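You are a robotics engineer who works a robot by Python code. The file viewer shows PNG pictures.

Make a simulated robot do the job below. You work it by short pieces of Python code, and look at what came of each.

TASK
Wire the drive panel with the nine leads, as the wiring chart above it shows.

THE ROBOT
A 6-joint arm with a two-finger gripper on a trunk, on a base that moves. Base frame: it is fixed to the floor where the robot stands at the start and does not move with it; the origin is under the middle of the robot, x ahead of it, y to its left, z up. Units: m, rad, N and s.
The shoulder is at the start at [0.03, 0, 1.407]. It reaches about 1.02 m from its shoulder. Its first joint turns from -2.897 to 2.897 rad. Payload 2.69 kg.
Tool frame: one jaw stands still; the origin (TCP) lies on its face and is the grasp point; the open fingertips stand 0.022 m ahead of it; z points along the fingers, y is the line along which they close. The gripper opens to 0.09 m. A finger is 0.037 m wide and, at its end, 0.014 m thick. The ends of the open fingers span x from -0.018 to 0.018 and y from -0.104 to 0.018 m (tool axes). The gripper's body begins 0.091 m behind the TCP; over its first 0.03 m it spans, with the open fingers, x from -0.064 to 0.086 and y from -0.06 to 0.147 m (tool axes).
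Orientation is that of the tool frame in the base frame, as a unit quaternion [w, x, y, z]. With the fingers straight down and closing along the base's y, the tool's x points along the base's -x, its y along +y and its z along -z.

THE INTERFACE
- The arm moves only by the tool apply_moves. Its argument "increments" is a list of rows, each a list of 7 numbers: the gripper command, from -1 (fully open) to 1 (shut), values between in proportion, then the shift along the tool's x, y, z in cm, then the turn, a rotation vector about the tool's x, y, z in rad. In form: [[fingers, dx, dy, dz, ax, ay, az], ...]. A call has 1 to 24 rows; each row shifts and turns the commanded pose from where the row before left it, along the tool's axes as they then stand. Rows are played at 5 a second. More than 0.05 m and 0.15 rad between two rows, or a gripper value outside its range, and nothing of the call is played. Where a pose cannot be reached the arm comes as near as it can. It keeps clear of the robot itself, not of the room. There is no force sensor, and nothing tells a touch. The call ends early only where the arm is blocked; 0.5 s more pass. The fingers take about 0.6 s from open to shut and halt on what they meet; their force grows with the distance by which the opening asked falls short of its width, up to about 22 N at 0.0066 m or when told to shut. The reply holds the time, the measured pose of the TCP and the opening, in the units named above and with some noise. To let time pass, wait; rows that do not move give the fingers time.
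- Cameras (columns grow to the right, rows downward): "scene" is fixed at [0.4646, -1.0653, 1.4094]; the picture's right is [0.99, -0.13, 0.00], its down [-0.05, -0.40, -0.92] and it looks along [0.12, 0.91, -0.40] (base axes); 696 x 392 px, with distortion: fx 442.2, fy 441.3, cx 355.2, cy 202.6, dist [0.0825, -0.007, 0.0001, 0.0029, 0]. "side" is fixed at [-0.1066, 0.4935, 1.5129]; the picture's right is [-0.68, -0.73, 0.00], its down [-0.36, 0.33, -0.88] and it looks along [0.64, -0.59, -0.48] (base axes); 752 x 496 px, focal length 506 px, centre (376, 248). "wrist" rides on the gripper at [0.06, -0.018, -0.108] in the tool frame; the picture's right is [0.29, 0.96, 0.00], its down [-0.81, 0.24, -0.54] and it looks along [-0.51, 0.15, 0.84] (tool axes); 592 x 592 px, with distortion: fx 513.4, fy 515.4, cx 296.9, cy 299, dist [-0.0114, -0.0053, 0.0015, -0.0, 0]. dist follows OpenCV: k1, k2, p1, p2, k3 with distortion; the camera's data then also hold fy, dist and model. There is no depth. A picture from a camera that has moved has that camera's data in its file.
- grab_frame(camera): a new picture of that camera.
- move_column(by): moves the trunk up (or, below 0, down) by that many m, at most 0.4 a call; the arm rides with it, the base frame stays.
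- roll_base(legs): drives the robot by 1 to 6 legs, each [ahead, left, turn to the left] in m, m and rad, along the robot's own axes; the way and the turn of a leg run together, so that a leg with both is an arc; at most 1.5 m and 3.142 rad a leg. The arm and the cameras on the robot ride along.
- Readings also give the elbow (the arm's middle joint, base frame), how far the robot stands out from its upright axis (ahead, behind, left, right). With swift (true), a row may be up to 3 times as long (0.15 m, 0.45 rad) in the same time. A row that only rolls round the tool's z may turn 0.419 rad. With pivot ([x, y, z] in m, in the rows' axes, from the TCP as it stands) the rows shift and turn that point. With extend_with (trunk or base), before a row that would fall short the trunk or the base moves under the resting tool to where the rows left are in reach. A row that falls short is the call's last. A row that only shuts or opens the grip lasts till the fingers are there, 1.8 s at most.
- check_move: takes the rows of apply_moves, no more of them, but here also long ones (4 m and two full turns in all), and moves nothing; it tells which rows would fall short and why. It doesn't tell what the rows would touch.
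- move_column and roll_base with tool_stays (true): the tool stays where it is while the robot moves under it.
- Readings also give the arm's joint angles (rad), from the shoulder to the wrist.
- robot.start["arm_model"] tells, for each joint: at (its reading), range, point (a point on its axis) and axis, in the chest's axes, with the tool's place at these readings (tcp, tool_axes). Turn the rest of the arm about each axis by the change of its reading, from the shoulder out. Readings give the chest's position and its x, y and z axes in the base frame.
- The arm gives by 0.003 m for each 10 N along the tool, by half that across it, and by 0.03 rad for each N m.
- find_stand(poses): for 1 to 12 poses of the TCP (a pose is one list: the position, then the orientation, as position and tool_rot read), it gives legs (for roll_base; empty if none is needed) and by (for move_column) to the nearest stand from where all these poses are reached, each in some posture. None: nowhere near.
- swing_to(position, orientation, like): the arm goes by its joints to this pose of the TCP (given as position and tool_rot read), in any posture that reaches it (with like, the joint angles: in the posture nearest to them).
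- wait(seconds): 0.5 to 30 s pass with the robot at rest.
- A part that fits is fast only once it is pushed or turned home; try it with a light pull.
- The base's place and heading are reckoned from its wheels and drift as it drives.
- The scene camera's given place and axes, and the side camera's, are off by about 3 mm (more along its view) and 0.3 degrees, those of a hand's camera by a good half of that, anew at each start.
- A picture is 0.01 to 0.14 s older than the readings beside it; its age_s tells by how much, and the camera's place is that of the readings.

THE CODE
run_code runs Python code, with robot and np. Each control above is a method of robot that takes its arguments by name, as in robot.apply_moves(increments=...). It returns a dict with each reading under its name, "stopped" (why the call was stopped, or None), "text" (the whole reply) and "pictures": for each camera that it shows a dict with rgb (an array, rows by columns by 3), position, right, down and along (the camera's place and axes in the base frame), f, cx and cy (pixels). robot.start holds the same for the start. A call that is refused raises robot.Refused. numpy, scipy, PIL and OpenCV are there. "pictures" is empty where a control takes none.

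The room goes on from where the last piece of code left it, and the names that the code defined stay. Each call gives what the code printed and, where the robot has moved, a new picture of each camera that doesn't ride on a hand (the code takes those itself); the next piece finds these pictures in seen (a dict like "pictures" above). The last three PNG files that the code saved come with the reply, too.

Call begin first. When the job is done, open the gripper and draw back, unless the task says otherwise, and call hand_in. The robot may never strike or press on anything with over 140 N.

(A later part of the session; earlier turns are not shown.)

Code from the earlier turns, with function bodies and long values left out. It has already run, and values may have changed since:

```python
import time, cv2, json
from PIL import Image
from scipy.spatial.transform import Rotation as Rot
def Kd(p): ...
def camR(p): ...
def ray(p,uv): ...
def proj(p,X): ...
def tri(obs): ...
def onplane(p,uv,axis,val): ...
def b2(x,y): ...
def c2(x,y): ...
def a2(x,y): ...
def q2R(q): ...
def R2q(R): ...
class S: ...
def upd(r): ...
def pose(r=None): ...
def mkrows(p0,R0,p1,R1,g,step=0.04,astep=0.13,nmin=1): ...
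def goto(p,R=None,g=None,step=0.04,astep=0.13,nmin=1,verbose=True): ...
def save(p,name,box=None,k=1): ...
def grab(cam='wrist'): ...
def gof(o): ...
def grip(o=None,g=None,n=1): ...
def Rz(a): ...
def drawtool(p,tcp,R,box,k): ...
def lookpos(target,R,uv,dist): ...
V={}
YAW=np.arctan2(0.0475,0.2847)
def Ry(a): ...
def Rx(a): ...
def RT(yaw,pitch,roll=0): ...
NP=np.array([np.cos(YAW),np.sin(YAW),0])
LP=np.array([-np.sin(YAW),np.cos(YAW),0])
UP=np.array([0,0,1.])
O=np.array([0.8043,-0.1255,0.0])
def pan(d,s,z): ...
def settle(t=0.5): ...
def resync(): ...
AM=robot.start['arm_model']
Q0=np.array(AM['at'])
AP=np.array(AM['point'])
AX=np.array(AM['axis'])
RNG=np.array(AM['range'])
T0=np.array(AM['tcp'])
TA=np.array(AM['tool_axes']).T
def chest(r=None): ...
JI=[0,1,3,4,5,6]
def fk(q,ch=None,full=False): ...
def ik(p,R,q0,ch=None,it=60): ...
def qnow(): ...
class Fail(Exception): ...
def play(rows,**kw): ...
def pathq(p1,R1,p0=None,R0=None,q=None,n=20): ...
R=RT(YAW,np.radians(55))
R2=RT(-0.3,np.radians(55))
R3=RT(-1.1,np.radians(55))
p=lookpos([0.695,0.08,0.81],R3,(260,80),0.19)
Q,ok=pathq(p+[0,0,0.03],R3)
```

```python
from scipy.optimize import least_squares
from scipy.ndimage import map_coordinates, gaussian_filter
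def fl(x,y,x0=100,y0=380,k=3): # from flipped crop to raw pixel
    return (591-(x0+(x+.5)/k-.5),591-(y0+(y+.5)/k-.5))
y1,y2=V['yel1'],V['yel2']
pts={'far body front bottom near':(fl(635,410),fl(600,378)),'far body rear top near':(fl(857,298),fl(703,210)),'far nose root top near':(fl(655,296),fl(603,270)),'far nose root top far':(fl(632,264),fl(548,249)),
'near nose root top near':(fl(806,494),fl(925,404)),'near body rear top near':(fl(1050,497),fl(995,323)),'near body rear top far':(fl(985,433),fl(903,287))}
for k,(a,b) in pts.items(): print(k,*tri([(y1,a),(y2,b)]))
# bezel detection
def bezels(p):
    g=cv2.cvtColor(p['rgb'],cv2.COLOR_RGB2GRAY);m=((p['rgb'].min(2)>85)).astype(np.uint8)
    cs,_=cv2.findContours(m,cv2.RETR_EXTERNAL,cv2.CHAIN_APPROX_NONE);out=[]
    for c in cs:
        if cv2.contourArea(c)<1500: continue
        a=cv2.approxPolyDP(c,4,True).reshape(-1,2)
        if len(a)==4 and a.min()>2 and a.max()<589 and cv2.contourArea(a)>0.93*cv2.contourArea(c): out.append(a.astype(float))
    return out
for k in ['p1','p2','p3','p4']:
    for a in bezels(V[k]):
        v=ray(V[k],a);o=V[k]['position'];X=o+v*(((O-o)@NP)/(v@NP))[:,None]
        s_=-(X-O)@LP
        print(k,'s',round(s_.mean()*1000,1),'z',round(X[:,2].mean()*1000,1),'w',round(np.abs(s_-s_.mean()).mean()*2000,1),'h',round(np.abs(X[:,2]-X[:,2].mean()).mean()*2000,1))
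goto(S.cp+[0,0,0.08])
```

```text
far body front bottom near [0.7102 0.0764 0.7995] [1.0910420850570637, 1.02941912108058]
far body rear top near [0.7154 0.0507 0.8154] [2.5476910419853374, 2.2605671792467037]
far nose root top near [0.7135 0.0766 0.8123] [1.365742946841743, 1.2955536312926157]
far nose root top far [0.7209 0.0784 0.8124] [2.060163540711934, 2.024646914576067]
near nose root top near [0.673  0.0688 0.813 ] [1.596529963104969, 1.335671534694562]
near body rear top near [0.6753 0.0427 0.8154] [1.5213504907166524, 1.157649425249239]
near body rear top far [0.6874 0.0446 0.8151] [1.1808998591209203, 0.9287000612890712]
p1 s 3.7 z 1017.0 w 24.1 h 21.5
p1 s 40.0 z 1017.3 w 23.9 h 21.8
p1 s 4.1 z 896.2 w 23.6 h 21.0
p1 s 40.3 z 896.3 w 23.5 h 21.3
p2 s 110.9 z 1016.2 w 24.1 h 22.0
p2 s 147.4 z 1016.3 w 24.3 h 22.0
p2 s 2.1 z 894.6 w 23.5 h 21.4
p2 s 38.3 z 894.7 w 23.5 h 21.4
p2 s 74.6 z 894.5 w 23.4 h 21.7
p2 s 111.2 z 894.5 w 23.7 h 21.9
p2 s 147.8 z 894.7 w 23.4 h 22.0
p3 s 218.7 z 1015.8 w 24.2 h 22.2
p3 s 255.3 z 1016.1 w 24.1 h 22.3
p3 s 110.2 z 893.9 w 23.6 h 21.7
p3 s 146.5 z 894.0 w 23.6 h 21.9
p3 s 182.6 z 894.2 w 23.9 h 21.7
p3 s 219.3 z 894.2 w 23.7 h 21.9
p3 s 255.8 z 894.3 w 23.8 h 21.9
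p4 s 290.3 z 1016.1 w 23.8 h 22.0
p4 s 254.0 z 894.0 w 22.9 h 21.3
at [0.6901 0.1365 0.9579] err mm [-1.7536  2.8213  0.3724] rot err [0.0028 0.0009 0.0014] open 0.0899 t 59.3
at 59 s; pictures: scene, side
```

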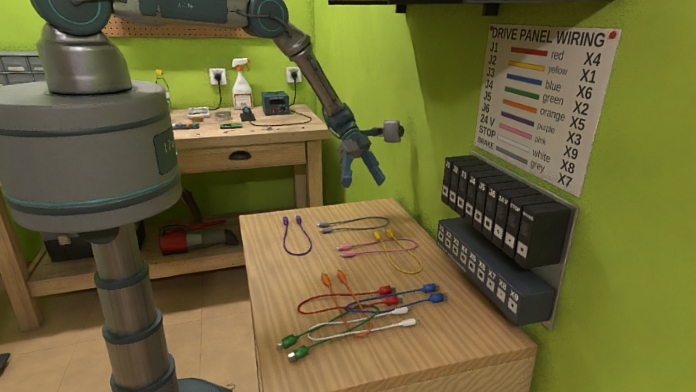

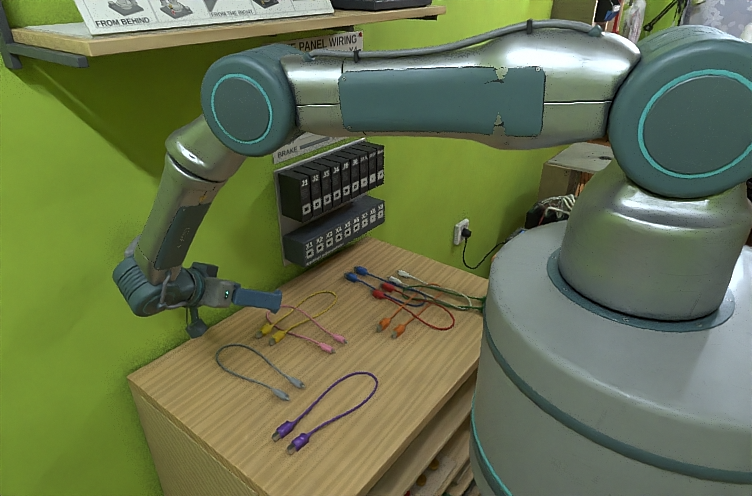

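```python
def RB(psi,alpha,rho=0):
    # camera-on-top tool; plug axis yaw psi, tool alpha below the axis, rolled rho about the axis (-90deg: fixed jaw up)
    c,s=np.cos(alpha),np.sin(alpha)
    M=np.array([[s,0,c],[0,-1,0],[c,0,-s]])
    return Rz(psi)@Rx(rho)@M
def wrap(a): return (a+np.pi)%(2*np.pi)-np.pi
def allik(p,R,ch=None):
    out=[]
    for q5,q6,q7 in [(0,-1,0),(0,-1,2.5),(0,-1,-2.5),(2,1,0),(-2,1,0),(0,1,0),(0,1,2.5)]:
        q,ok=ik(np.array(p),R,[-np.arctan2(p[1],p[0]),1.3,0,1.6,q5,q6,q7],ch)
        q=wrap(q)
        if np.linalg.norm(fk(q,ch)[0]-p)<1e-3 and q[3]>0 and abs(q[0])<1.6:
            for qq in (q,wrap(q+np.array([0,0,0,0,np.pi,-2*q[5],np.pi]))):
                if not any(np.abs(qq-o).max()<0.02 for o in out): out.append(qq)
    return sorted(out,key=lambda q:q[5])
D=np.radians
for s_,z in [(0,0.894),(0.18,0.894),(0.288,0.894),(0,1.016),(0.18,1.016),(0.288,1.016)]:
    for al in (22,0):
        print('ins',s_,z,al,allik(pan(-0.025,s_,z),RB(YAW,D(al),D(-90)))[:1])
for p in [(0.65,0.0),(0.65,-0.2),(0.72,-0.3)]:
    for psi in (-90,-60,-30,10,45,90):
        print('pick',p,psi,allik([p[0],p[1],0.826],RB(D(psi),D(22),D(-5))))
```

```text
ins 0 0.894 22 [array([ 0.158 ,  1.8973,  0.    ,  0.9359,  0.0636, -1.2642,  1.5556])]
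ins 0 0.894 0 [array([ 0.3248,  1.9316,  0.    ,  0.8266, -0.5216, -1.2371,  1.7616])]
ins 0.18 0.894 22 []
ins 0.18 0.894 0 []
ins 0.288 0.894 22 []
ins 0.288 0.894 0 []
ins 0 1.016 22 [array([ 0.159 ,  1.5528,  0.    ,  1.3797,  0.061 , -1.3632,  1.5623])]
ins 0 1.016 0 [array([ 0.3258,  1.5714,  0.    ,  1.3042, -0.5058, -1.3395,  1.7019])]
ins 0.18 1.016 22 [array([ 0.4451,  1.6572,  0.    ,  1.0174, -0.2524, -1.1177,  1.6876])]
ins 0.18 1.016 0 [array([ 0.5737,  1.7599,  0.    ,  0.7395, -0.8485, -1.1146,  2.0402])]
ins 0.288 1.016 22 [array([ 0.5771,  1.8804,  0.    ,  0.453 , -0.4963, -0.8281,  1.9265])]
ins 0.288 1.016 0 []
pick (0.65, 0.0) -90 []
pick (0.65, 0.0) -60 [array([-0.3544,  1.8666,  0.    ,  0.9025,  1.5925, -1.1645,  2.648 ]), array([-0.3544,  1.8666,  0.    ,  0.9025, -1.5491,  1.1645, -0.4935])]
pick (0.65, 0.0) -30 [array([-0.2555,  1.769 ,  0.    ,  1.3276,  0.8264, -1.1574,  3.0165]), array([-0.2555,  1.769 ,  0.    ,  1.3276, -2.3152,  1.1574, -0.1251])]
pick (0.65, 0.0) 10 [array([ 0.0871,  1.7601,  0.    ,  1.4578, -0.2218, -1.2654,  3.0332]), array([ 0.0871,  1.7601,  0.    ,  1.4578,  2.9198,  1.2654, -0.1084])]
pick (0.65, 0.0) 45 [array([ 0.3264,  1.7925,  0.    ,  1.1968, -1.1369, -1.1242, -3.0856]), array([0.3264, 1.7925, 0.    , 1.1968, 2.0047, 1.1242, 0.056 ])]
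pick (0.65, 0.0) 90 []
pick (0.65, -0.2) -90 []
pick (0.65, -0.2) -60 [array([ 0.0181,  1.8208,  0.    ,  1.0671,  1.171 , -1.0741,  2.7993]), array([ 0.0181,  1.8208,  0.    ,  1.0671, -1.9706,  1.0741, -0.3423])]
pick (0.65, -0.2) -30 [array([ 0.1993,  1.7688,  0.    ,  1.3433,  0.362 , -1.1605,  3.0409]), array([ 0.1993,  1.7688,  0.    ,  1.3433, -2.7796,  1.1605, -0.1007])]
pick (0.65, -0.2) 10 [array([ 0.5308,  1.7815,  0.    ,  1.2628, -0.6989, -1.1156,  3.1186]), array([ 0.5308,  1.7815,  0.    ,  1.2628,  2.4427,  1.1156, -0.023 ])]
pick (0.65, -0.2) 45 [array([ 0.6598,  1.941 ,  0.    ,  0.6978, -1.6231, -1.1646, -2.6899]), array([0.6598, 1.941 , 0.    , 0.6978, 1.5185, 1.1646, 0.4516])]
pick (0.65, -0.2) 90 []
pick (0.72, -0.3) -90 []
pick (0.72, -0.3) -60 [array([ 0.1846,  1.9956,  0.    ,  0.5523,  1.2141, -0.8828,  2.4503]), array([ 0.1846,  1.9956,  0.    ,  0.5523, -1.9275,  0.8828, -0.6913])]
pick (0.72, -0.3) -30 [array([ 0.3571,  1.8489,  0.    ,  0.9696,  0.2428, -0.8727,  2.9698]), array([ 0.3571,  1.8489,  0.    ,  0.9696, -2.8988,  0.8727, -0.1718])]
pick (0.72, -0.3) 10 [array([ 0.6189,  1.9361,  0.    ,  0.7106, -0.9935, -0.8683, -2.7891]), array([0.6189, 1.9361, 0.    , 0.7106, 2.1481, 0.8683, 0.3525])]
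pick (0.72, -0.3) 45 []
pick (0.72, -0.3) 90 []
at 59 s; pictures: none, as the robot has not moved
```

```python
def swing(p,R,like=None):
    kw={} if like is None else {'like':[float(v) for v in like]}
    r=upd(robot.swing_to(position=[float(v) for v in p],orientation=R2q(R),**kw))
    if r['stopped']: print(r['text']); resync(); raise Fail(r['stopped'])
    S.cp,S.cR=np.array(p,float),R.copy()
    print('swung',pose()[0],qnow(),r['clock'])
goto([0.62,0.05,1.0],RT(0,D(50)))
print(allik([0.56,-0.2,0.95],RT(YAW,0)))
swing([0.56,-0.2,0.95],RT(YAW,0),like=[0.35,1.1,0,1.7,0,0.3,-0.5])
R=RT(YAW,0)
p=lookpos([0.585,-0.275,0.805],R,(170,170),0.24);print(p)
goto(p,R);settle();V['pile1']=grab();save(V['pile1']['rgb'][::-1,::-1],'a.png',(192,172,592,592),k=3)
p=lookpos([0.68,0.0,0.805],R,(170,170),0.26);print(p)
goto(p,R);settle();V['py1']=grab();save(V['py1']['rgb'][::-1,::-1],'b.png',(192,172,592,592),k=2)
```

```text
at [0.62   0.0533 0.9987] err mm [ 0.   3.3 -1.3] rot err [ 0.0035 -0.001   0.0028] open 0.0899 t 61.6
[array([ 0.3693,  1.1894,  0.    ,  1.5757, -3.1339, -0.3758,  2.5999]), array([ 0.3693,  1.1894,  0.    ,  1.5757,  0.0077,  0.3758, -0.5417])]
swung [ 0.5593 -0.2004  0.9504] [ 0.361  1.182  0.     1.59   0.003  0.368 -0.531] 64.6
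[ 0.5508 -0.2291  0.9186]
at [ 0.5494 -0.23    0.9172] err mm [-1.4054 -0.9367 -1.3612] rot err [-0.004  -0.0003 -0.0008] open 0.0899 t 65.4
[0.6383 0.0475 0.937 ]
at [0.6389 0.0474 0.9376] err mm [ 0.6291 -0.0624  0.5754] rot err [ 0.0017  0.0041 -0.0008] open 0.0899 t 68.0
at 69 s; pictures: scene, side, a.png, b.png
```

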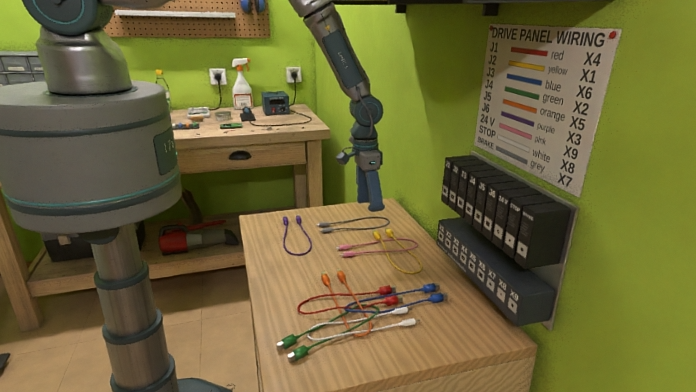

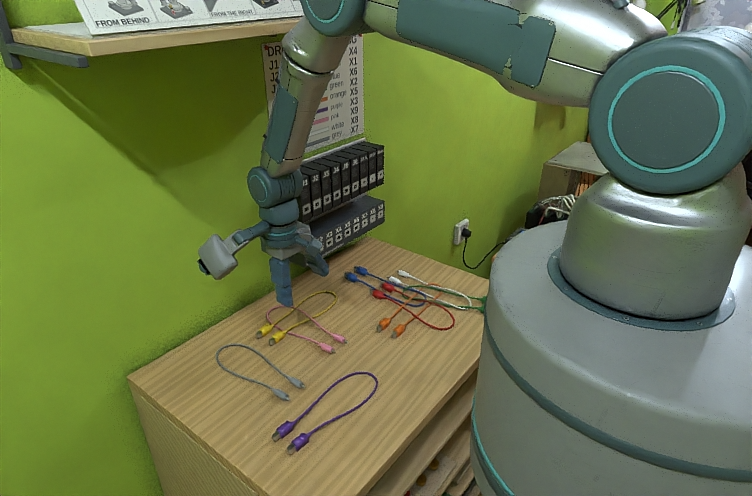

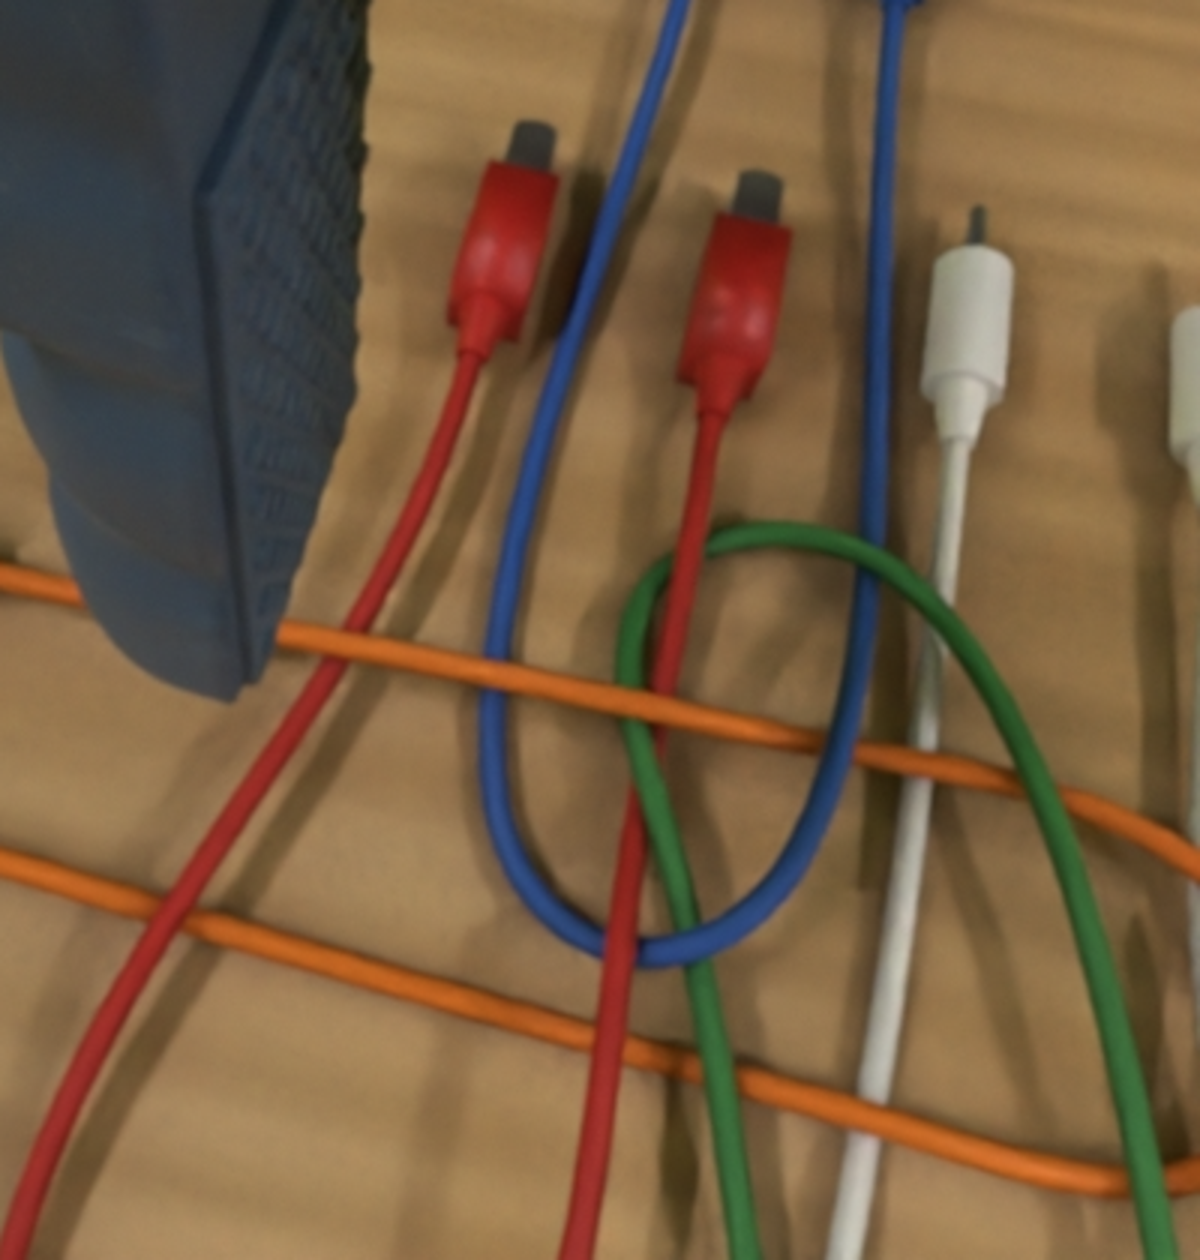

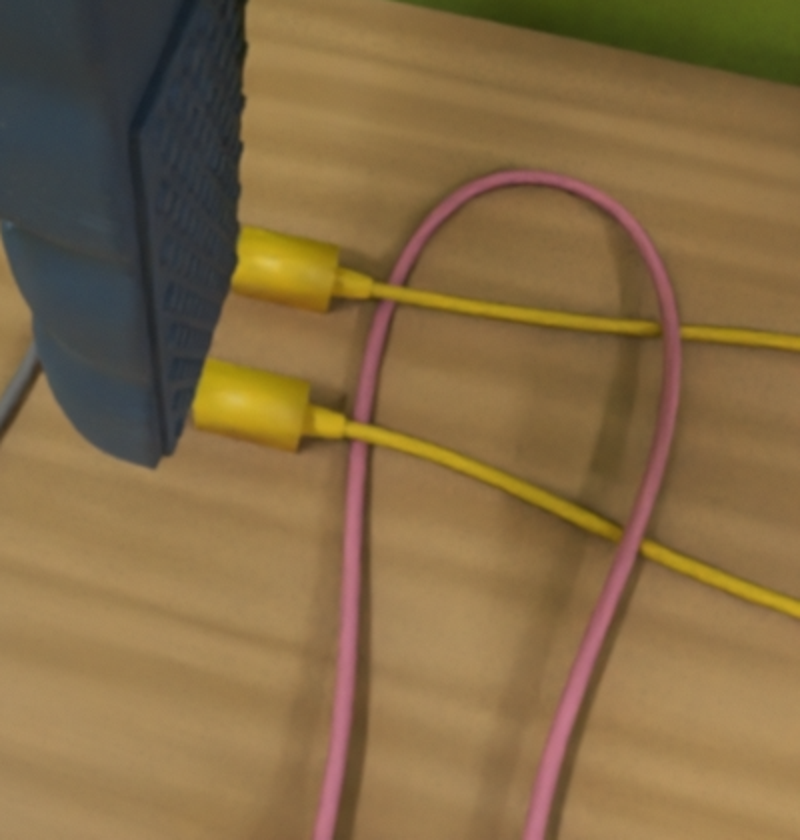

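```python
p=lookpos([0.54,-0.335,0.805],R,(170,170),0.26);print(p)
goto(p,R);settle();V['pile2']=grab();save(V['pile2']['rgb'][::-1,::-1],'a.png',(192,132,592,592),k=2.5)
goto([0.6,-0.25,1.0],R)
ch=(chest()[0]-[0,0,0.2],chest()[1])
for s_,z in [(0,0.894),(0.18,0.894),(0.288,0.894),(0,1.016),(0.288,1.016)]:
    for al in (22,0):
        print('ins',s_,z,al,allik(pan(-0.025,s_,z),RB(YAW,D(al),D(-90)),ch)[:1])
for p in [(0.65,0.1),(0.65,-0.1),(0.72,-0.3)]:
    for psi in (-60,-30,10):
        print('pick',p,psi,allik([p[0],p[1],0.826],RB(D(psi),D(22),D(-5)),ch)[:1])
for s_,z in [(0.216,0.894),(0.288,0.894),(0.216,1.016)]:
    print('side',allik(pan(-0.03,s_+0.013,z),np.array([-NP,UP,LP]).T,ch))
```

```text
[ 0.4983 -0.2875  0.937 ]
at [ 0.5002 -0.2857  0.9361] err mm [ 1.9291  1.8376 -0.9246] rot err [-0.006  -0.0005 -0.003 ] open 0.0899 t 71.0
at [ 0.6009 -0.2491  1.0006] err mm [0.9 0.9 0.6] rot err [-0.0002  0.002  -0.0008] open 0.0899 t 72.8
ins 0 0.894 22 [array([ 0.1503,  1.3643,  0.    ,  1.5703,  0.0697, -1.3663,  1.5575])]
ins 0 0.894 0 [array([ 0.3181,  1.3802,  0.    ,  1.5034, -0.4973, -1.3451,  1.693 ])]
ins 0.18 0.894 22 [array([ 0.4388,  1.4521,  0.    ,  1.2533, -0.2419, -1.1478,  1.6732])]
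ins 0.18 0.894 0 [array([ 0.5685,  1.5248,  0.    ,  1.0437, -0.8199, -1.1584,  1.9787])]
ins 0.288 0.894 22 [array([ 0.5721,  1.5849,  0.    ,  0.8859, -0.4396, -0.95  ,  1.8396])]
ins 0.288 0.894 0 []
ins 0 1.016 22 [array([ 0.1505,  1.0807,  0.    ,  1.7736,  0.0709, -1.2862,  1.5518])]
ins 0 1.016 0 [array([ 0.3184,  1.0995,  0.    ,  1.7085, -0.5072, -1.279 ,  1.7307])]
ins 0.288 1.016 22 [array([ 0.5724,  1.2938,  0.    ,  1.1624, -0.4445, -0.937 ,  1.8475])]
ins 0.288 1.016 0 [array([ 0.6804,  1.4305,  0.    ,  0.8358, -1.0528, -1.0384,  2.3012])]
pick (0.65, 0.1) -60 [array([-0.5212,  1.3895,  0.    ,  1.3391,  1.7589, -1.235 ,  2.611 ])]
pick (0.65, 0.1) -30 [array([-0.4674,  1.2896,  0.    ,  1.7396,  1.0676, -1.1336,  2.9432])]
pick (0.65, 0.1) 10 [array([-0.1723,  1.2679,  0.    ,  1.9634,  0.0318, -1.2802,  3.0508])]
pick (0.65, -0.1) -60 [array([-0.1829,  1.3162,  0.    ,  1.6059,  1.357 , -1.1321,  2.8185])]
pick (0.65, -0.1) -30 [array([-0.0398,  1.2709,  0.    ,  1.8923,  0.5931, -1.2078,  3.0623])]
pick (0.65, -0.1) 10 [array([ 0.3165,  1.2695,  0.    ,  1.9227, -0.4478, -1.2361,  3.0242])]
pick (0.72, -0.3) -60 [array([ 0.1778,  1.3906,  0.    ,  1.336 ,  1.0954, -0.9611,  2.6532])]
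pick (0.72, -0.3) -30 [array([ 0.3504,  1.325 ,  0.    ,  1.5704,  0.2375, -0.9496,  2.9875])]
pick (0.72, -0.3) 10 [array([ 0.6142,  1.3669,  0.    ,  1.4161, -0.9006, -0.9458, -2.9347])]
side []
side []
side []
at 73 s; pictures: scene, side, a.png
```

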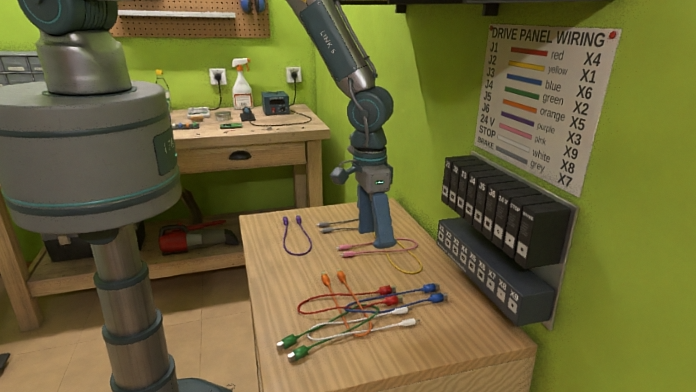

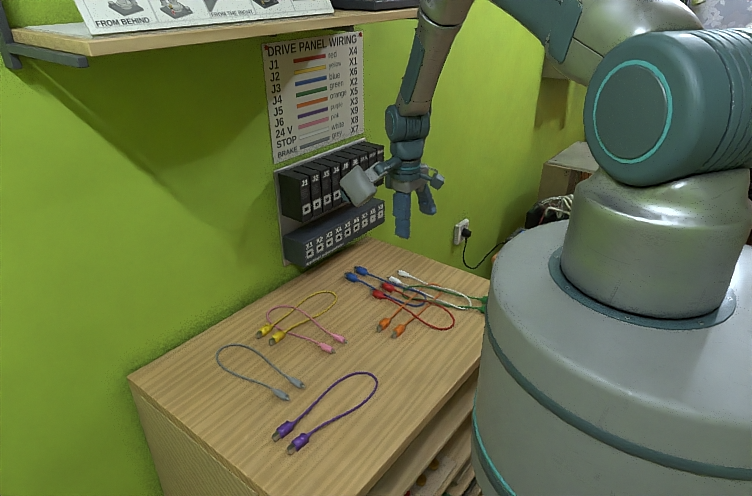

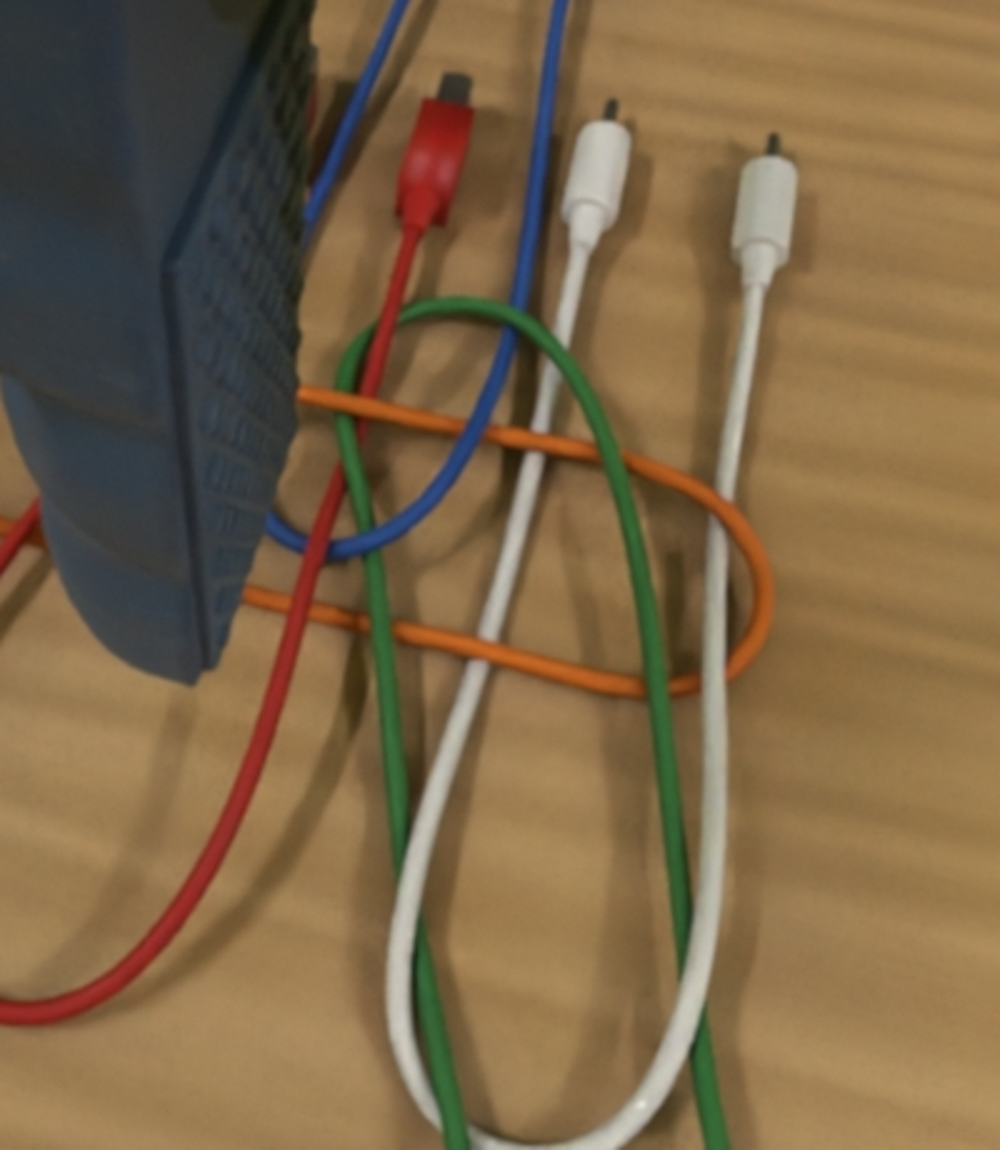

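```python
goto([0.6,-0.15,1.05],R)
r=upd(robot.move_column(by=-0.2,tool_stays=True));print(r['text']);resync()
Ri=RB(YAW,D(22),D(-90))
p=pan(-0.10,0.05,1.0);sol=allik(p,Ri);print(sol)
swing(p,Ri,like=sol[0]);settle()
grip(0.02)
V['c1']=grab();save(V['c1']['rgb'],'a.png',k=1.5)
```

```text
at [ 0.5995 -0.1481  1.0488] err mm [-0.5  1.9 -1.2] rot err [ 0.0017  0.0041 -0.0008] open 0.0899 t 73.9
clock: 77.5
position: [0.5999, -0.148, 1.049]
tool_rot: [0.0, -0.084, 0.997, 0.0]
opening: 0.0899
joint angles: [0.255, 0.653, 0.0, 1.641, 0.002, 0.845, -0.422]
elbow: [0.2974, -0.0702, 1.5066]
trunk travel left (down, up): [-0.277, 0.263]
robot x, y, heading: [-0.0004, -0.0013, -0.002]
stands out: [0.667, 0.27, 0.27, 0.27]
chest position: [0.0036, -0.0009, 1.2072]
chest axes: [[1.0, 0.0, -0.0034], [0.0, 1.0, 0.0008], [0.0034, -0.0008, 1.0]]
[array([ 0.3043,  1.0791,  0.    ,  1.9096, -0.0866, -1.4197,  1.5856]), array([ 0.3043,  1.0791,  0.    ,  1.9096,  3.055 ,  1.4197, -1.556 ])]
swung [ 0.715  -0.1907  0.9994] [ 0.3    1.073  0.     1.922 -0.084 -1.426  1.587] 81.5
at 83 s; pictures: scene, side, a.png
```

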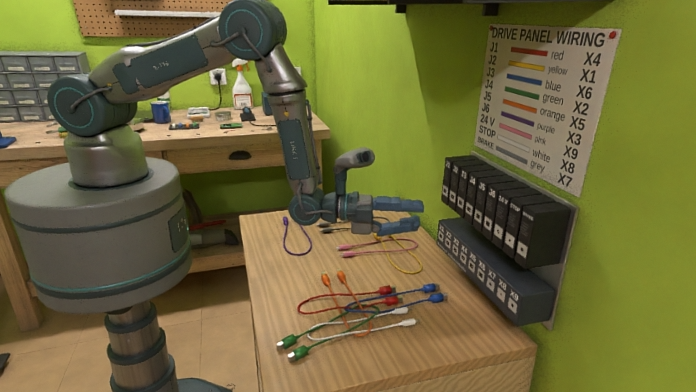

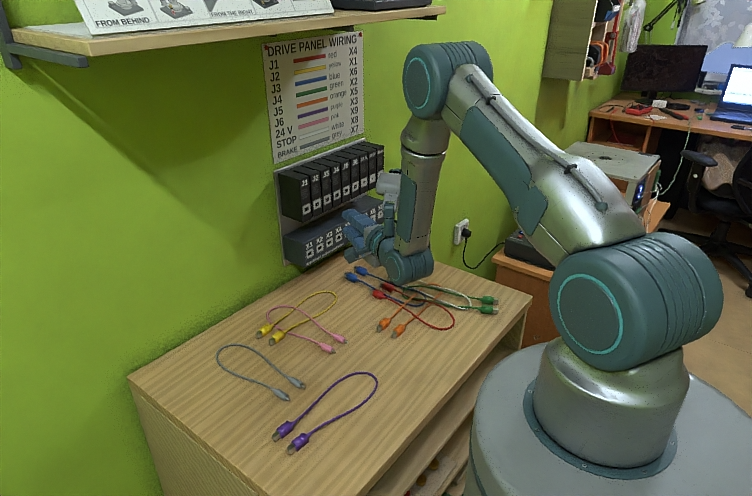

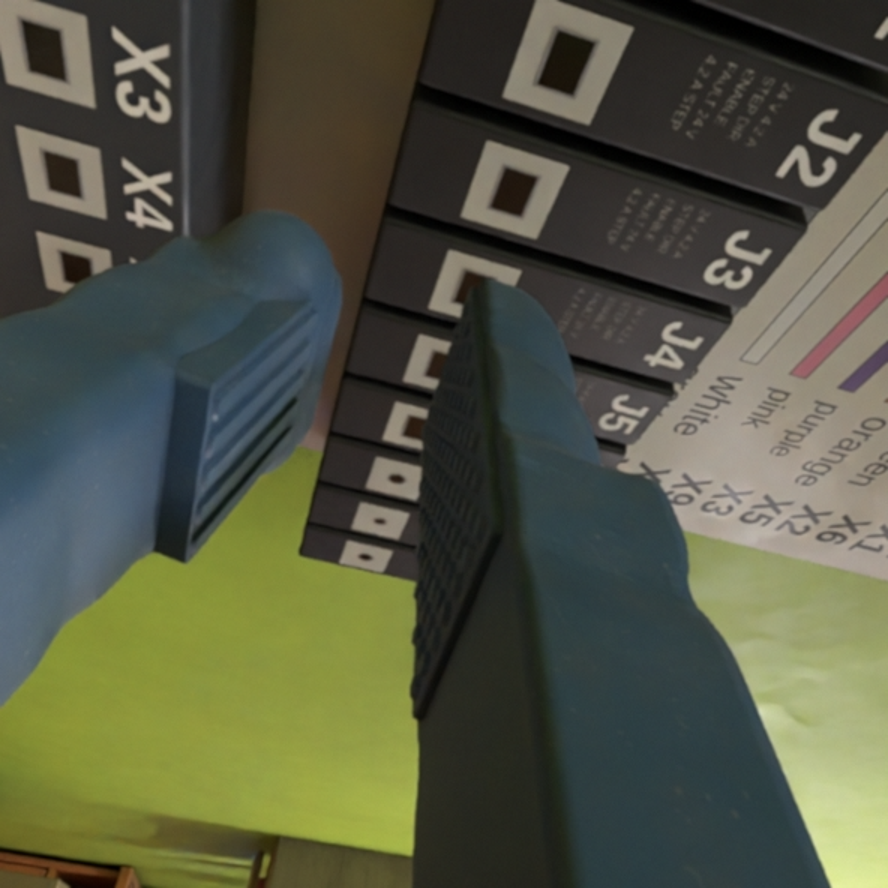

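```python
grip(0.06)
for k,(d,s_,z,al,rho) in {'c2':(-0.06,0.05,0.955,0,-90),'c3':(-0.06,0.16,0.96,0,-90),'c4':(-0.06,0.2,0.98,22,-90),'c5':(-0.06,0.10,0.93,10,-90),'c6':(-0.08,0.06,0.99,0,-45),'c7':(-0.08,0.03,0.99,5,-20)}.items():
    R=RB(YAW,D(al),D(rho));p=pan(d,s_,z)
    Q,ok=pathq(p,R);print(k,ok,Q[-1])
    if not ok: continue
    goto(p,R);settle();V[k]=grab()
Image.fromarray(np.vstack([np.hstack([V[k]['rgb'] for k in ['c2','c3','c4']]),np.hstack([V[k]['rgb'] for k in ['c5','c6','c7'] ])])).resize((1200,800)).save('a.png')
```

```text
c2 True [ 0.433   1.2341  0.      1.628  -0.6166 -1.3428  1.7318]
at [ 0.7526 -0.1848  0.9557] err mm [-0.7464 -0.1077  0.7   ] rot err [ 0.0012 -0.0021 -0.0029] open 0.0595 t 84.9
c3 True [ 0.5845  1.3061  0.      1.3706 -0.8053 -1.2385  1.9004]
at [ 0.7712 -0.293   0.9624] err mm [-0.2489  0.1926  2.4   ] rot err [ 0.0031  0.0019 -0.0007] open 0.0595 t 86.5
c4 True [ 0.5022  1.2351  0.      1.4826 -0.3093 -1.1666  1.6968]
at [ 0.779  -0.3323  0.9825] err mm [0.9684 0.3472 2.5   ] rot err [-0.002   0.0002  0.0002] open 0.0595 t 88.1
c5 True [ 0.4428  1.3017  0.      1.5568 -0.4491 -1.3165  1.6928]
at [ 0.7598 -0.2341  0.9308] err mm [-1.7748 -0.0894  0.8   ] rot err [-0.003  -0.0038  0.003 ] open 0.0595 t 89.7
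c6 True [ 0.4699  1.1443  0.      1.7211 -0.6534 -1.3515  2.523 ]
at [ 0.737  -0.1975  0.9893] err mm [ 1.7352  0.3474 -0.7   ] rot err [-0.0001 -0.0036  0.0069] open 0.0595 t 92.1
c7 True [ 0.4096  1.082   0.      1.8155 -0.5692 -1.2832  2.9227]
at [ 0.7316 -0.1681  0.9905] err mm [1.2722 0.1564 0.5   ] rot err [ 0.     -0.0009  0.0021] open 0.0595 t 93.9
at 94 s; pictures: scene, side, a.png
```

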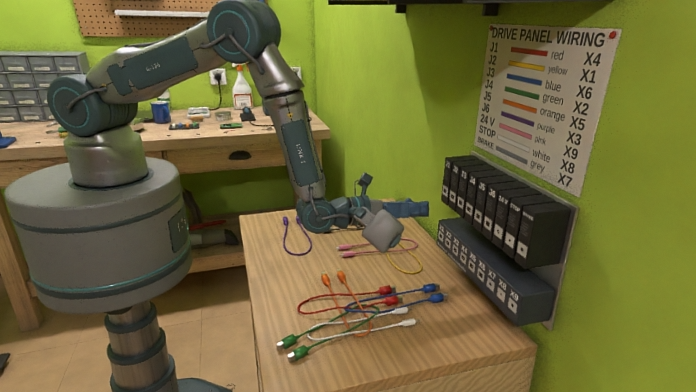

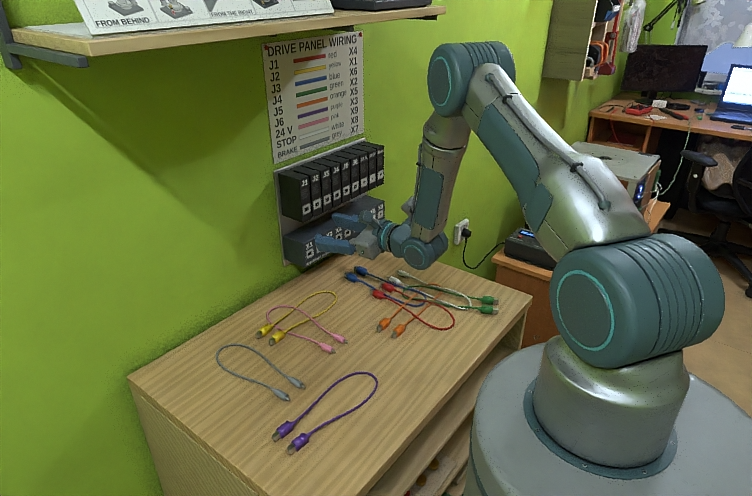

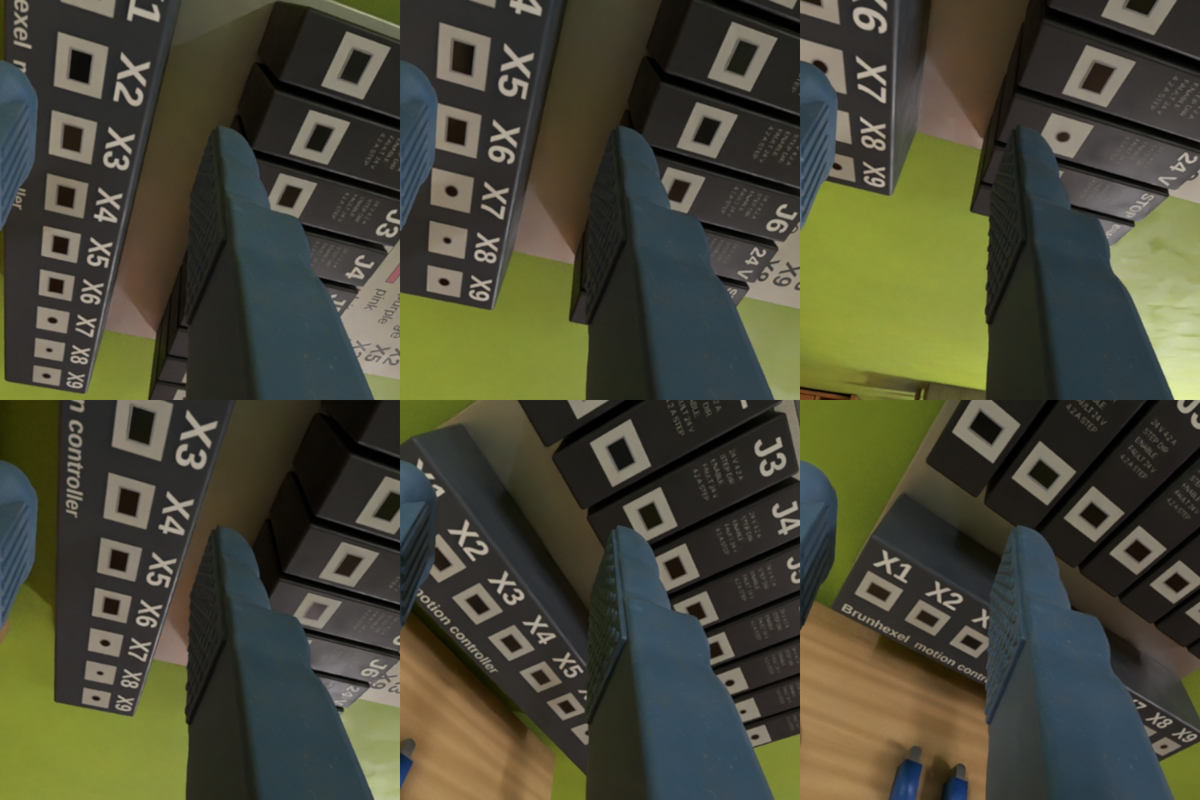

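```python
RP=np.array([NP,LP,UP]).T; OP=pan(0,0.001,0.8945)   # panel frame (nominal), origin X1
PM=dict(w=0.024,h=0.022,gap=0.1215,pitch=0.036,dx=0.0,ds=0.0,bias=0.0)
def bez_samples():
    out=[]
    for row in (0,1):
        for c in range(9):
            for e,(ey,ez) in enumerate([(1,0),(-1,0),(0,1),(0,-1)]):
                for t in np.linspace(-0.75,0.75,6):
                    out.append((row,c,ey+(t if ey==0 else 0),ez+(t if ez==0 else 0),abs(ez),abs(ey),ey,ez))
    return np.array(out)
BS=bez_samples()
def bez_pts(B,M=None):
    M=M or PM
    return np.c_[B[:,0]*M['dx'],-B[:,1]*M['pitch']+B[:,2]*M['w']/2-B[:,0]*M['ds'],B[:,0]*M['gap']+B[:,3]*M['h']/2]
def pj(p,Rc,tc,X):
    # Rc,tc: camera pose in the frame of X
    Xc=(X-tc)@Rc; z=np.maximum(Xc[:,2],1e-3); x=Xc[:,0]/z;y=Xc[:,1]/z
    K,d=Kd(p);r2=np.minimum(x*x+y*y,4);k=1+d[0]*r2+d[1]*r2*r2
    xd=x*k+2*d[2]*x*y+d[3]*(r2+2*x*x);yd=y*k+d[2]*(r2+2*y*y)+2*d[3]*x*y
    return np.c_[K[0,0]*xd+K[0,2],K[1,1]*yd+K[1,2]]
def orth(R):
    u,_,v=np.linalg.svd(R);return u@v
def bez_edges(p,Rc,tc,rad):
    X=bez_pts(BS);u=pj(p,Rc,tc,X)
    tg=pj(p,Rc,tc,X+1e-3*np.c_[np.zeros(len(X)),BS[:,4:6]])-u;tg/=np.linalg.norm(tg,axis=1)[:,None]+1e-12
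    n=np.c_[tg[:,1],-tg[:,0]];o=pj(p,Rc,tc,X+1e-3*np.c_[np.zeros(len(X)),BS[:,6:8]])-u
    n*=np.sign((n*o).sum(1))[:,None]
    H,W_=p['rgb'].shape[:2]
    ok=(u[:,0]>rad+4)&(u[:,0]<W_-5-rad)&(u[:,1]>rad+4)&(u[:,1]<H-5-rad)&(np.linalg.norm(o,axis=1)>0.9)
    im=p.setdefault('sm',gaussian_filter(p['rgb'].astype(np.float32),(0.6,0.6,0)))
    ts=np.arange(-rad-3,rad+3.01,0.25);I=np.where(ok)[0]
    P=u[I,None,:]+ts[None,:,None]*n[I,None,:]
    pr=np.stack([map_coordinates(im[...,c],[P[...,1],P[...,0]],order=1) for c in range(3)],-1)
    g=pr.mean(-1);idx=[];pts=[]
    for j,i in enumerate(I):
        d=g[j,8:-16]-g[j,16:-8];k=int(d.argmax())+12
        a,b=pr[j,k-11],pr[j,k+11]
        if a.mean()-b.mean()<30 or a.mean()<1.45*b.mean() or np.ptp(a)>0.28*a.max() or np.ptp(b)>16: continue
        h=(a.mean()+b.mean())/2;seg=g[j,k-8:k+9];m=np.where((seg[:-1]>=h)&(seg[1:]<h))[0]
        if len(m)!=1: continue
        m=m[0];t=ts[k-8+m]+0.25*(seg[m]-h)/(seg[m]-seg[m+1])
        idx.append(i);pts.append(u[i]+t*n[i])
    idx=np.array(idx,int)
    return idx,np.array(pts).reshape(-1,2),n[idx]
def cam0(p): return RP.T@orth(camR(p)),RP.T@(p['position']-OP)
def pnp(p,init=None,prior=(0.004,0.01),rads=(12,5,2.5)):
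    R0,t0=init or cam0(p);x=np.zeros(6)
    def pose_(x): return R0@Rot.from_rotvec(x[:3]).as_matrix(),t0+x[3:]
    for rad in rads:
        idx,pts,n=bez_edges(p,*pose_(x),rad)
        if len(idx)<8: return R0,t0,dict(n=len(idx),rms=9,x=x,E=(idx,pts,n))
        X=bez_pts(BS[idx])
        f=lambda x:np.r_[((pj(p,*pose_(x),X)-pts)*n).sum(1)+PM['bias'],0.5*x[:3]/prior[1],0.5*x[3:]/prior[0]]
        s=least_squares(f,x,loss='cauchy',f_scale=max(0.3,rad/5),x_scale=0.001);x=s.x
    r=s.fun[:-6];good=np.abs(r)<1
    return *pose_(x),dict(n=int(good.sum()),rms=float(np.sqrt((r[good]**2).mean())),x=x,E=(idx[good],pts[good],n[good]))
keys=['p1','p2','p3','p4','c1','c2','c3','c4','c5','c6','c7'];F={}
for k in keys:
    F[k]=pnp(V[k]);print(k,F[k][2]['n'],round(F[k][2]['rms'],2),F[k][2]['x']*1000)
mk=['w','h','gap','dx','ds','bias']
def fb(x):
    M=dict(PM);M.update({k:PM[k]+x[i] for i,k in enumerate(mk)});r=[]
    for j,k in enumerate(keys):
        y=x[6+6*j:12+6*j];idx,pts,n=F[k][2]['E']
        r.append(((pj(V[k],F[k][0]@Rot.from_rotvec(y[:3]).as_matrix(),F[k][1]+y[3:],bez_pts(BS[idx],M))-pts)*n).sum(1)+M['bias'])
    return np.concatenate(r)
s=least_squares(fb,np.zeros(6+6*len(keys)),loss='cauchy',f_scale=0.3,x_scale='jac')
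PM.update({k:PM[k]+s.x[i] for i,k in enumerate(mk)});print(PM,s.fun.std())
for k in keys:
    F[k]=pnp(V[k]);print(k,F[k][2]['n'],round(F[k][2]['rms'],2),F[k][2]['x']*1000)
```

```text
p1 99 0.27 [-25.1683   3.5565  -0.8797  -1.1836   1.2227  -6.3118]
p2 160 0.3 [-24.7515  -4.5662  -2.5891  -0.0045   1.8086  -5.654 ]
p3 181 0.37 [-3.8988  3.2753  3.6732  2.285   1.1086 -1.2115]
p4 97 0.41 [ 1.0921 -3.4871  2.9936  1.6328  2.1244 -0.1605]
c1 157 0.44 [18.3032 11.8085  8.5217 -4.5313 -2.9684  1.9985]
c2 233 0.26 [ 1.8068 13.9843 11.5959  0.3131 -0.5967 -0.2691]
c3 148 0.32 [ 4.1763 13.0159 11.2963  1.0601 -0.7542 -1.4962]
c4 84 0.35 [18.3038 -1.7957  3.2754 -0.6901 -2.2995  3.2081]
c5 204 0.46 [ 8.7786  5.4486  6.3974  0.1582 -1.4498  0.746 ]
c6 231 0.46 [ 7.9035 -4.8387 -0.9254 -2.1009 -2.9955  0.8249]
c7 168 0.48 [ -4.2015 -10.546   -1.7538   2.8519  -2.1696   3.2489]
{'w': np.float64(0.024079991481163833), 'h': np.float64(0.022094108093559404), 'gap': np.float64(0.12018105426560269), 'pitch': 0.036, 'dx': np.float64(0.0003696662897663174), 'ds': np.float64(2.4173259283147812e-05), 'bias': np.float64(0.1775973675785988)} 0.19509735844955992
p1 133 0.21 [ 4.4541  9.5692  4.5346  1.6232  1.3867 -0.8201]
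p2 195 0.23 [ 2.157   6.4921  3.6676  2.6237  0.8289 -0.3132]
p3 223 0.25 [ 1.5198  5.8987  4.927   2.7577  0.8238 -0.0625]
p4 134 0.21 [3.1228 6.7212 4.4675 3.7056 0.6752 0.0327]
c1 176 0.24 [ 6.5023  4.1794  2.3493  0.4114 -2.4012  2.0883]
c2 269 0.19 [ 4.8871  1.5003  3.8609  1.3854 -0.5751  2.1738]
c3 181 0.17 [ 6.9067 -1.1253  3.107   2.4498 -0.6415  1.2213]
c4 95 0.16 [ 5.2262  1.9551  1.2593  2.2571 -1.7454  1.3226]
c5 218 0.13 [ 4.6742  2.111   2.2184  2.0308 -1.4523  0.9948]
c6 258 0.2 [ 0.6344 -3.303  -0.5954  0.3723 -2.2953  0.0487]
c7 212 0.22 [-0.9276 -2.491  -0.471   3.1828 -1.264   0.4294]
at 94 s; pictures: none, as the robot has not moved
```

```python
PM.update(w=0.024,h=0.022,gap=0.12,dx=0,ds=0,bias=0.1)
for k in keys: F[k]=pnp(V[k],init=F[k][:2],prior=(0.02,0.05))
print([round(F[k][2]['rms'],2) for k in keys])
CAMR=orth(np.mean([V[k]['R'].T@camR(V[k]) for k in keys],0));CAMt=np.mean([V[k]['R'].T@(V[k]['position']-V[k]['tcp']) for k in keys],0);print(CAMR,CAMt)
def he(x,mode):
    Rp=RP@Rot.from_rotvec(x[:3]).as_matrix();op=OP+RP@x[3:6];r=[]
    for k in keys:
        p=V[k]
        if mode=='cam': Rc=orth(camR(p));tc=p['position']
        else: Rc=p['R']@CAMR;tc=p['tcp']+p['R']@CAMt
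        tc=tc+Rc@CAMR.T@x[9:12];Rc=Rc@Rot.from_rotvec(x[6:9]).as_matrix()
        Rm=Rp@F[k][0];tm=op+Rp@F[k][1]
        r.append(np.r_[(tm-tc)*1000,Rot.from_matrix(Rm@Rc.T).as_rotvec()*300])
    return np.array(r)
for mode in ['cam','tcp']:
    s=least_squares(lambda x:np.r_[he(x,mode).ravel(),x[9:12]*300,x[6:9]*100,x[:2]*1000],np.zeros(12),x_scale=1e-3);print(mode,s.x*1000);print(he(s.x,mode).round(2),he(s.x,mode).std(0))
    if mode=='cam': xc=s.x
    else: xt=s.x
```

```text
[0.32, 0.3, 0.31, 0.29, 0.35, 0.27, 0.27, 0.28, 0.18, 0.32, 0.34]
[[ 0.289  -0.8086 -0.5125]
 [ 0.9573  0.2442  0.1545]
 [ 0.0003 -0.5352  0.8447]] [ 0.0602 -0.0184 -0.1084]
cam [-0.0001 -0.5342 -4.2029  0.5887 -0.6235  0.2504  0.2134  2.6298  3.7472 -0.9491  1.0958  2.446 ]
[[-0.49  0.76 -0.64 -0.07  0.83 -0.27]
 [ 0.3  -0.04  0.31 -0.18  0.55 -0.31]
 [-0.14 -0.27  0.15  0.36 -0.19 -0.21]
 [ 0.66 -0.54  0.    0.19 -0.02  0.42]
 [-0.72 -0.69  0.6  -0.37 -0.44  0.55]
 [-0.33  0.48  0.6   0.19 -0.46 -0.32]
 [ 0.23  0.5  -0.21  0.25  0.74  0.08]
 [ 0.49  0.09 -0.04 -0.18  0.22 -0.17]
 [ 0.44  0.02 -0.35 -0.18 -0.15 -0.26]
 [-1.48 -0.87 -0.84 -0.3   0.57 -0.41]
 [ 1.04  0.56  0.41 -0.2   0.18 -0.07]] [0.685  0.5213 0.4584 0.2356 0.4368 0.2984]
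tcp [-0.1564 -0.5594 -3.5528  0.6906 -0.5644  0.297   0.5218  2.9377  3.6108 -1.0142  1.1103  2.5653]
[[ 0.03  1.15  0.47  0.34  1.11 -0.19]
 [ 1.08 -0.54  0.14  0.15  0.74  0.32]
 [-0.2  -0.25 -0.78 -0.    0.34 -0.38]
 [-0.38 -0.08 -0.24  0.13 -0.74  0.1 ]
 [-1.15 -0.51  0.7   0.13 -0.36  0.12]
 [ 0.52  0.01 -1.19 -0.51 -0.57 -0.6 ]
 [ 1.05  0.14  0.72 -0.36  0.39 -0.27]
 [-0.25  0.69 -0.6  -0.19 -0.   -0.09]
 [-0.   -0.87 -0.19  0.05 -0.23  0.5 ]
 [-0.73  0.43  1.   -0.18  0.63  0.18]
 [ 0.04 -0.17 -0.03  0.08  0.66  0.05]] [0.6488 0.5572 0.656  0.2389 0.5703 0.3066]
at 94 s; pictures: none, as the robot has not moved
```

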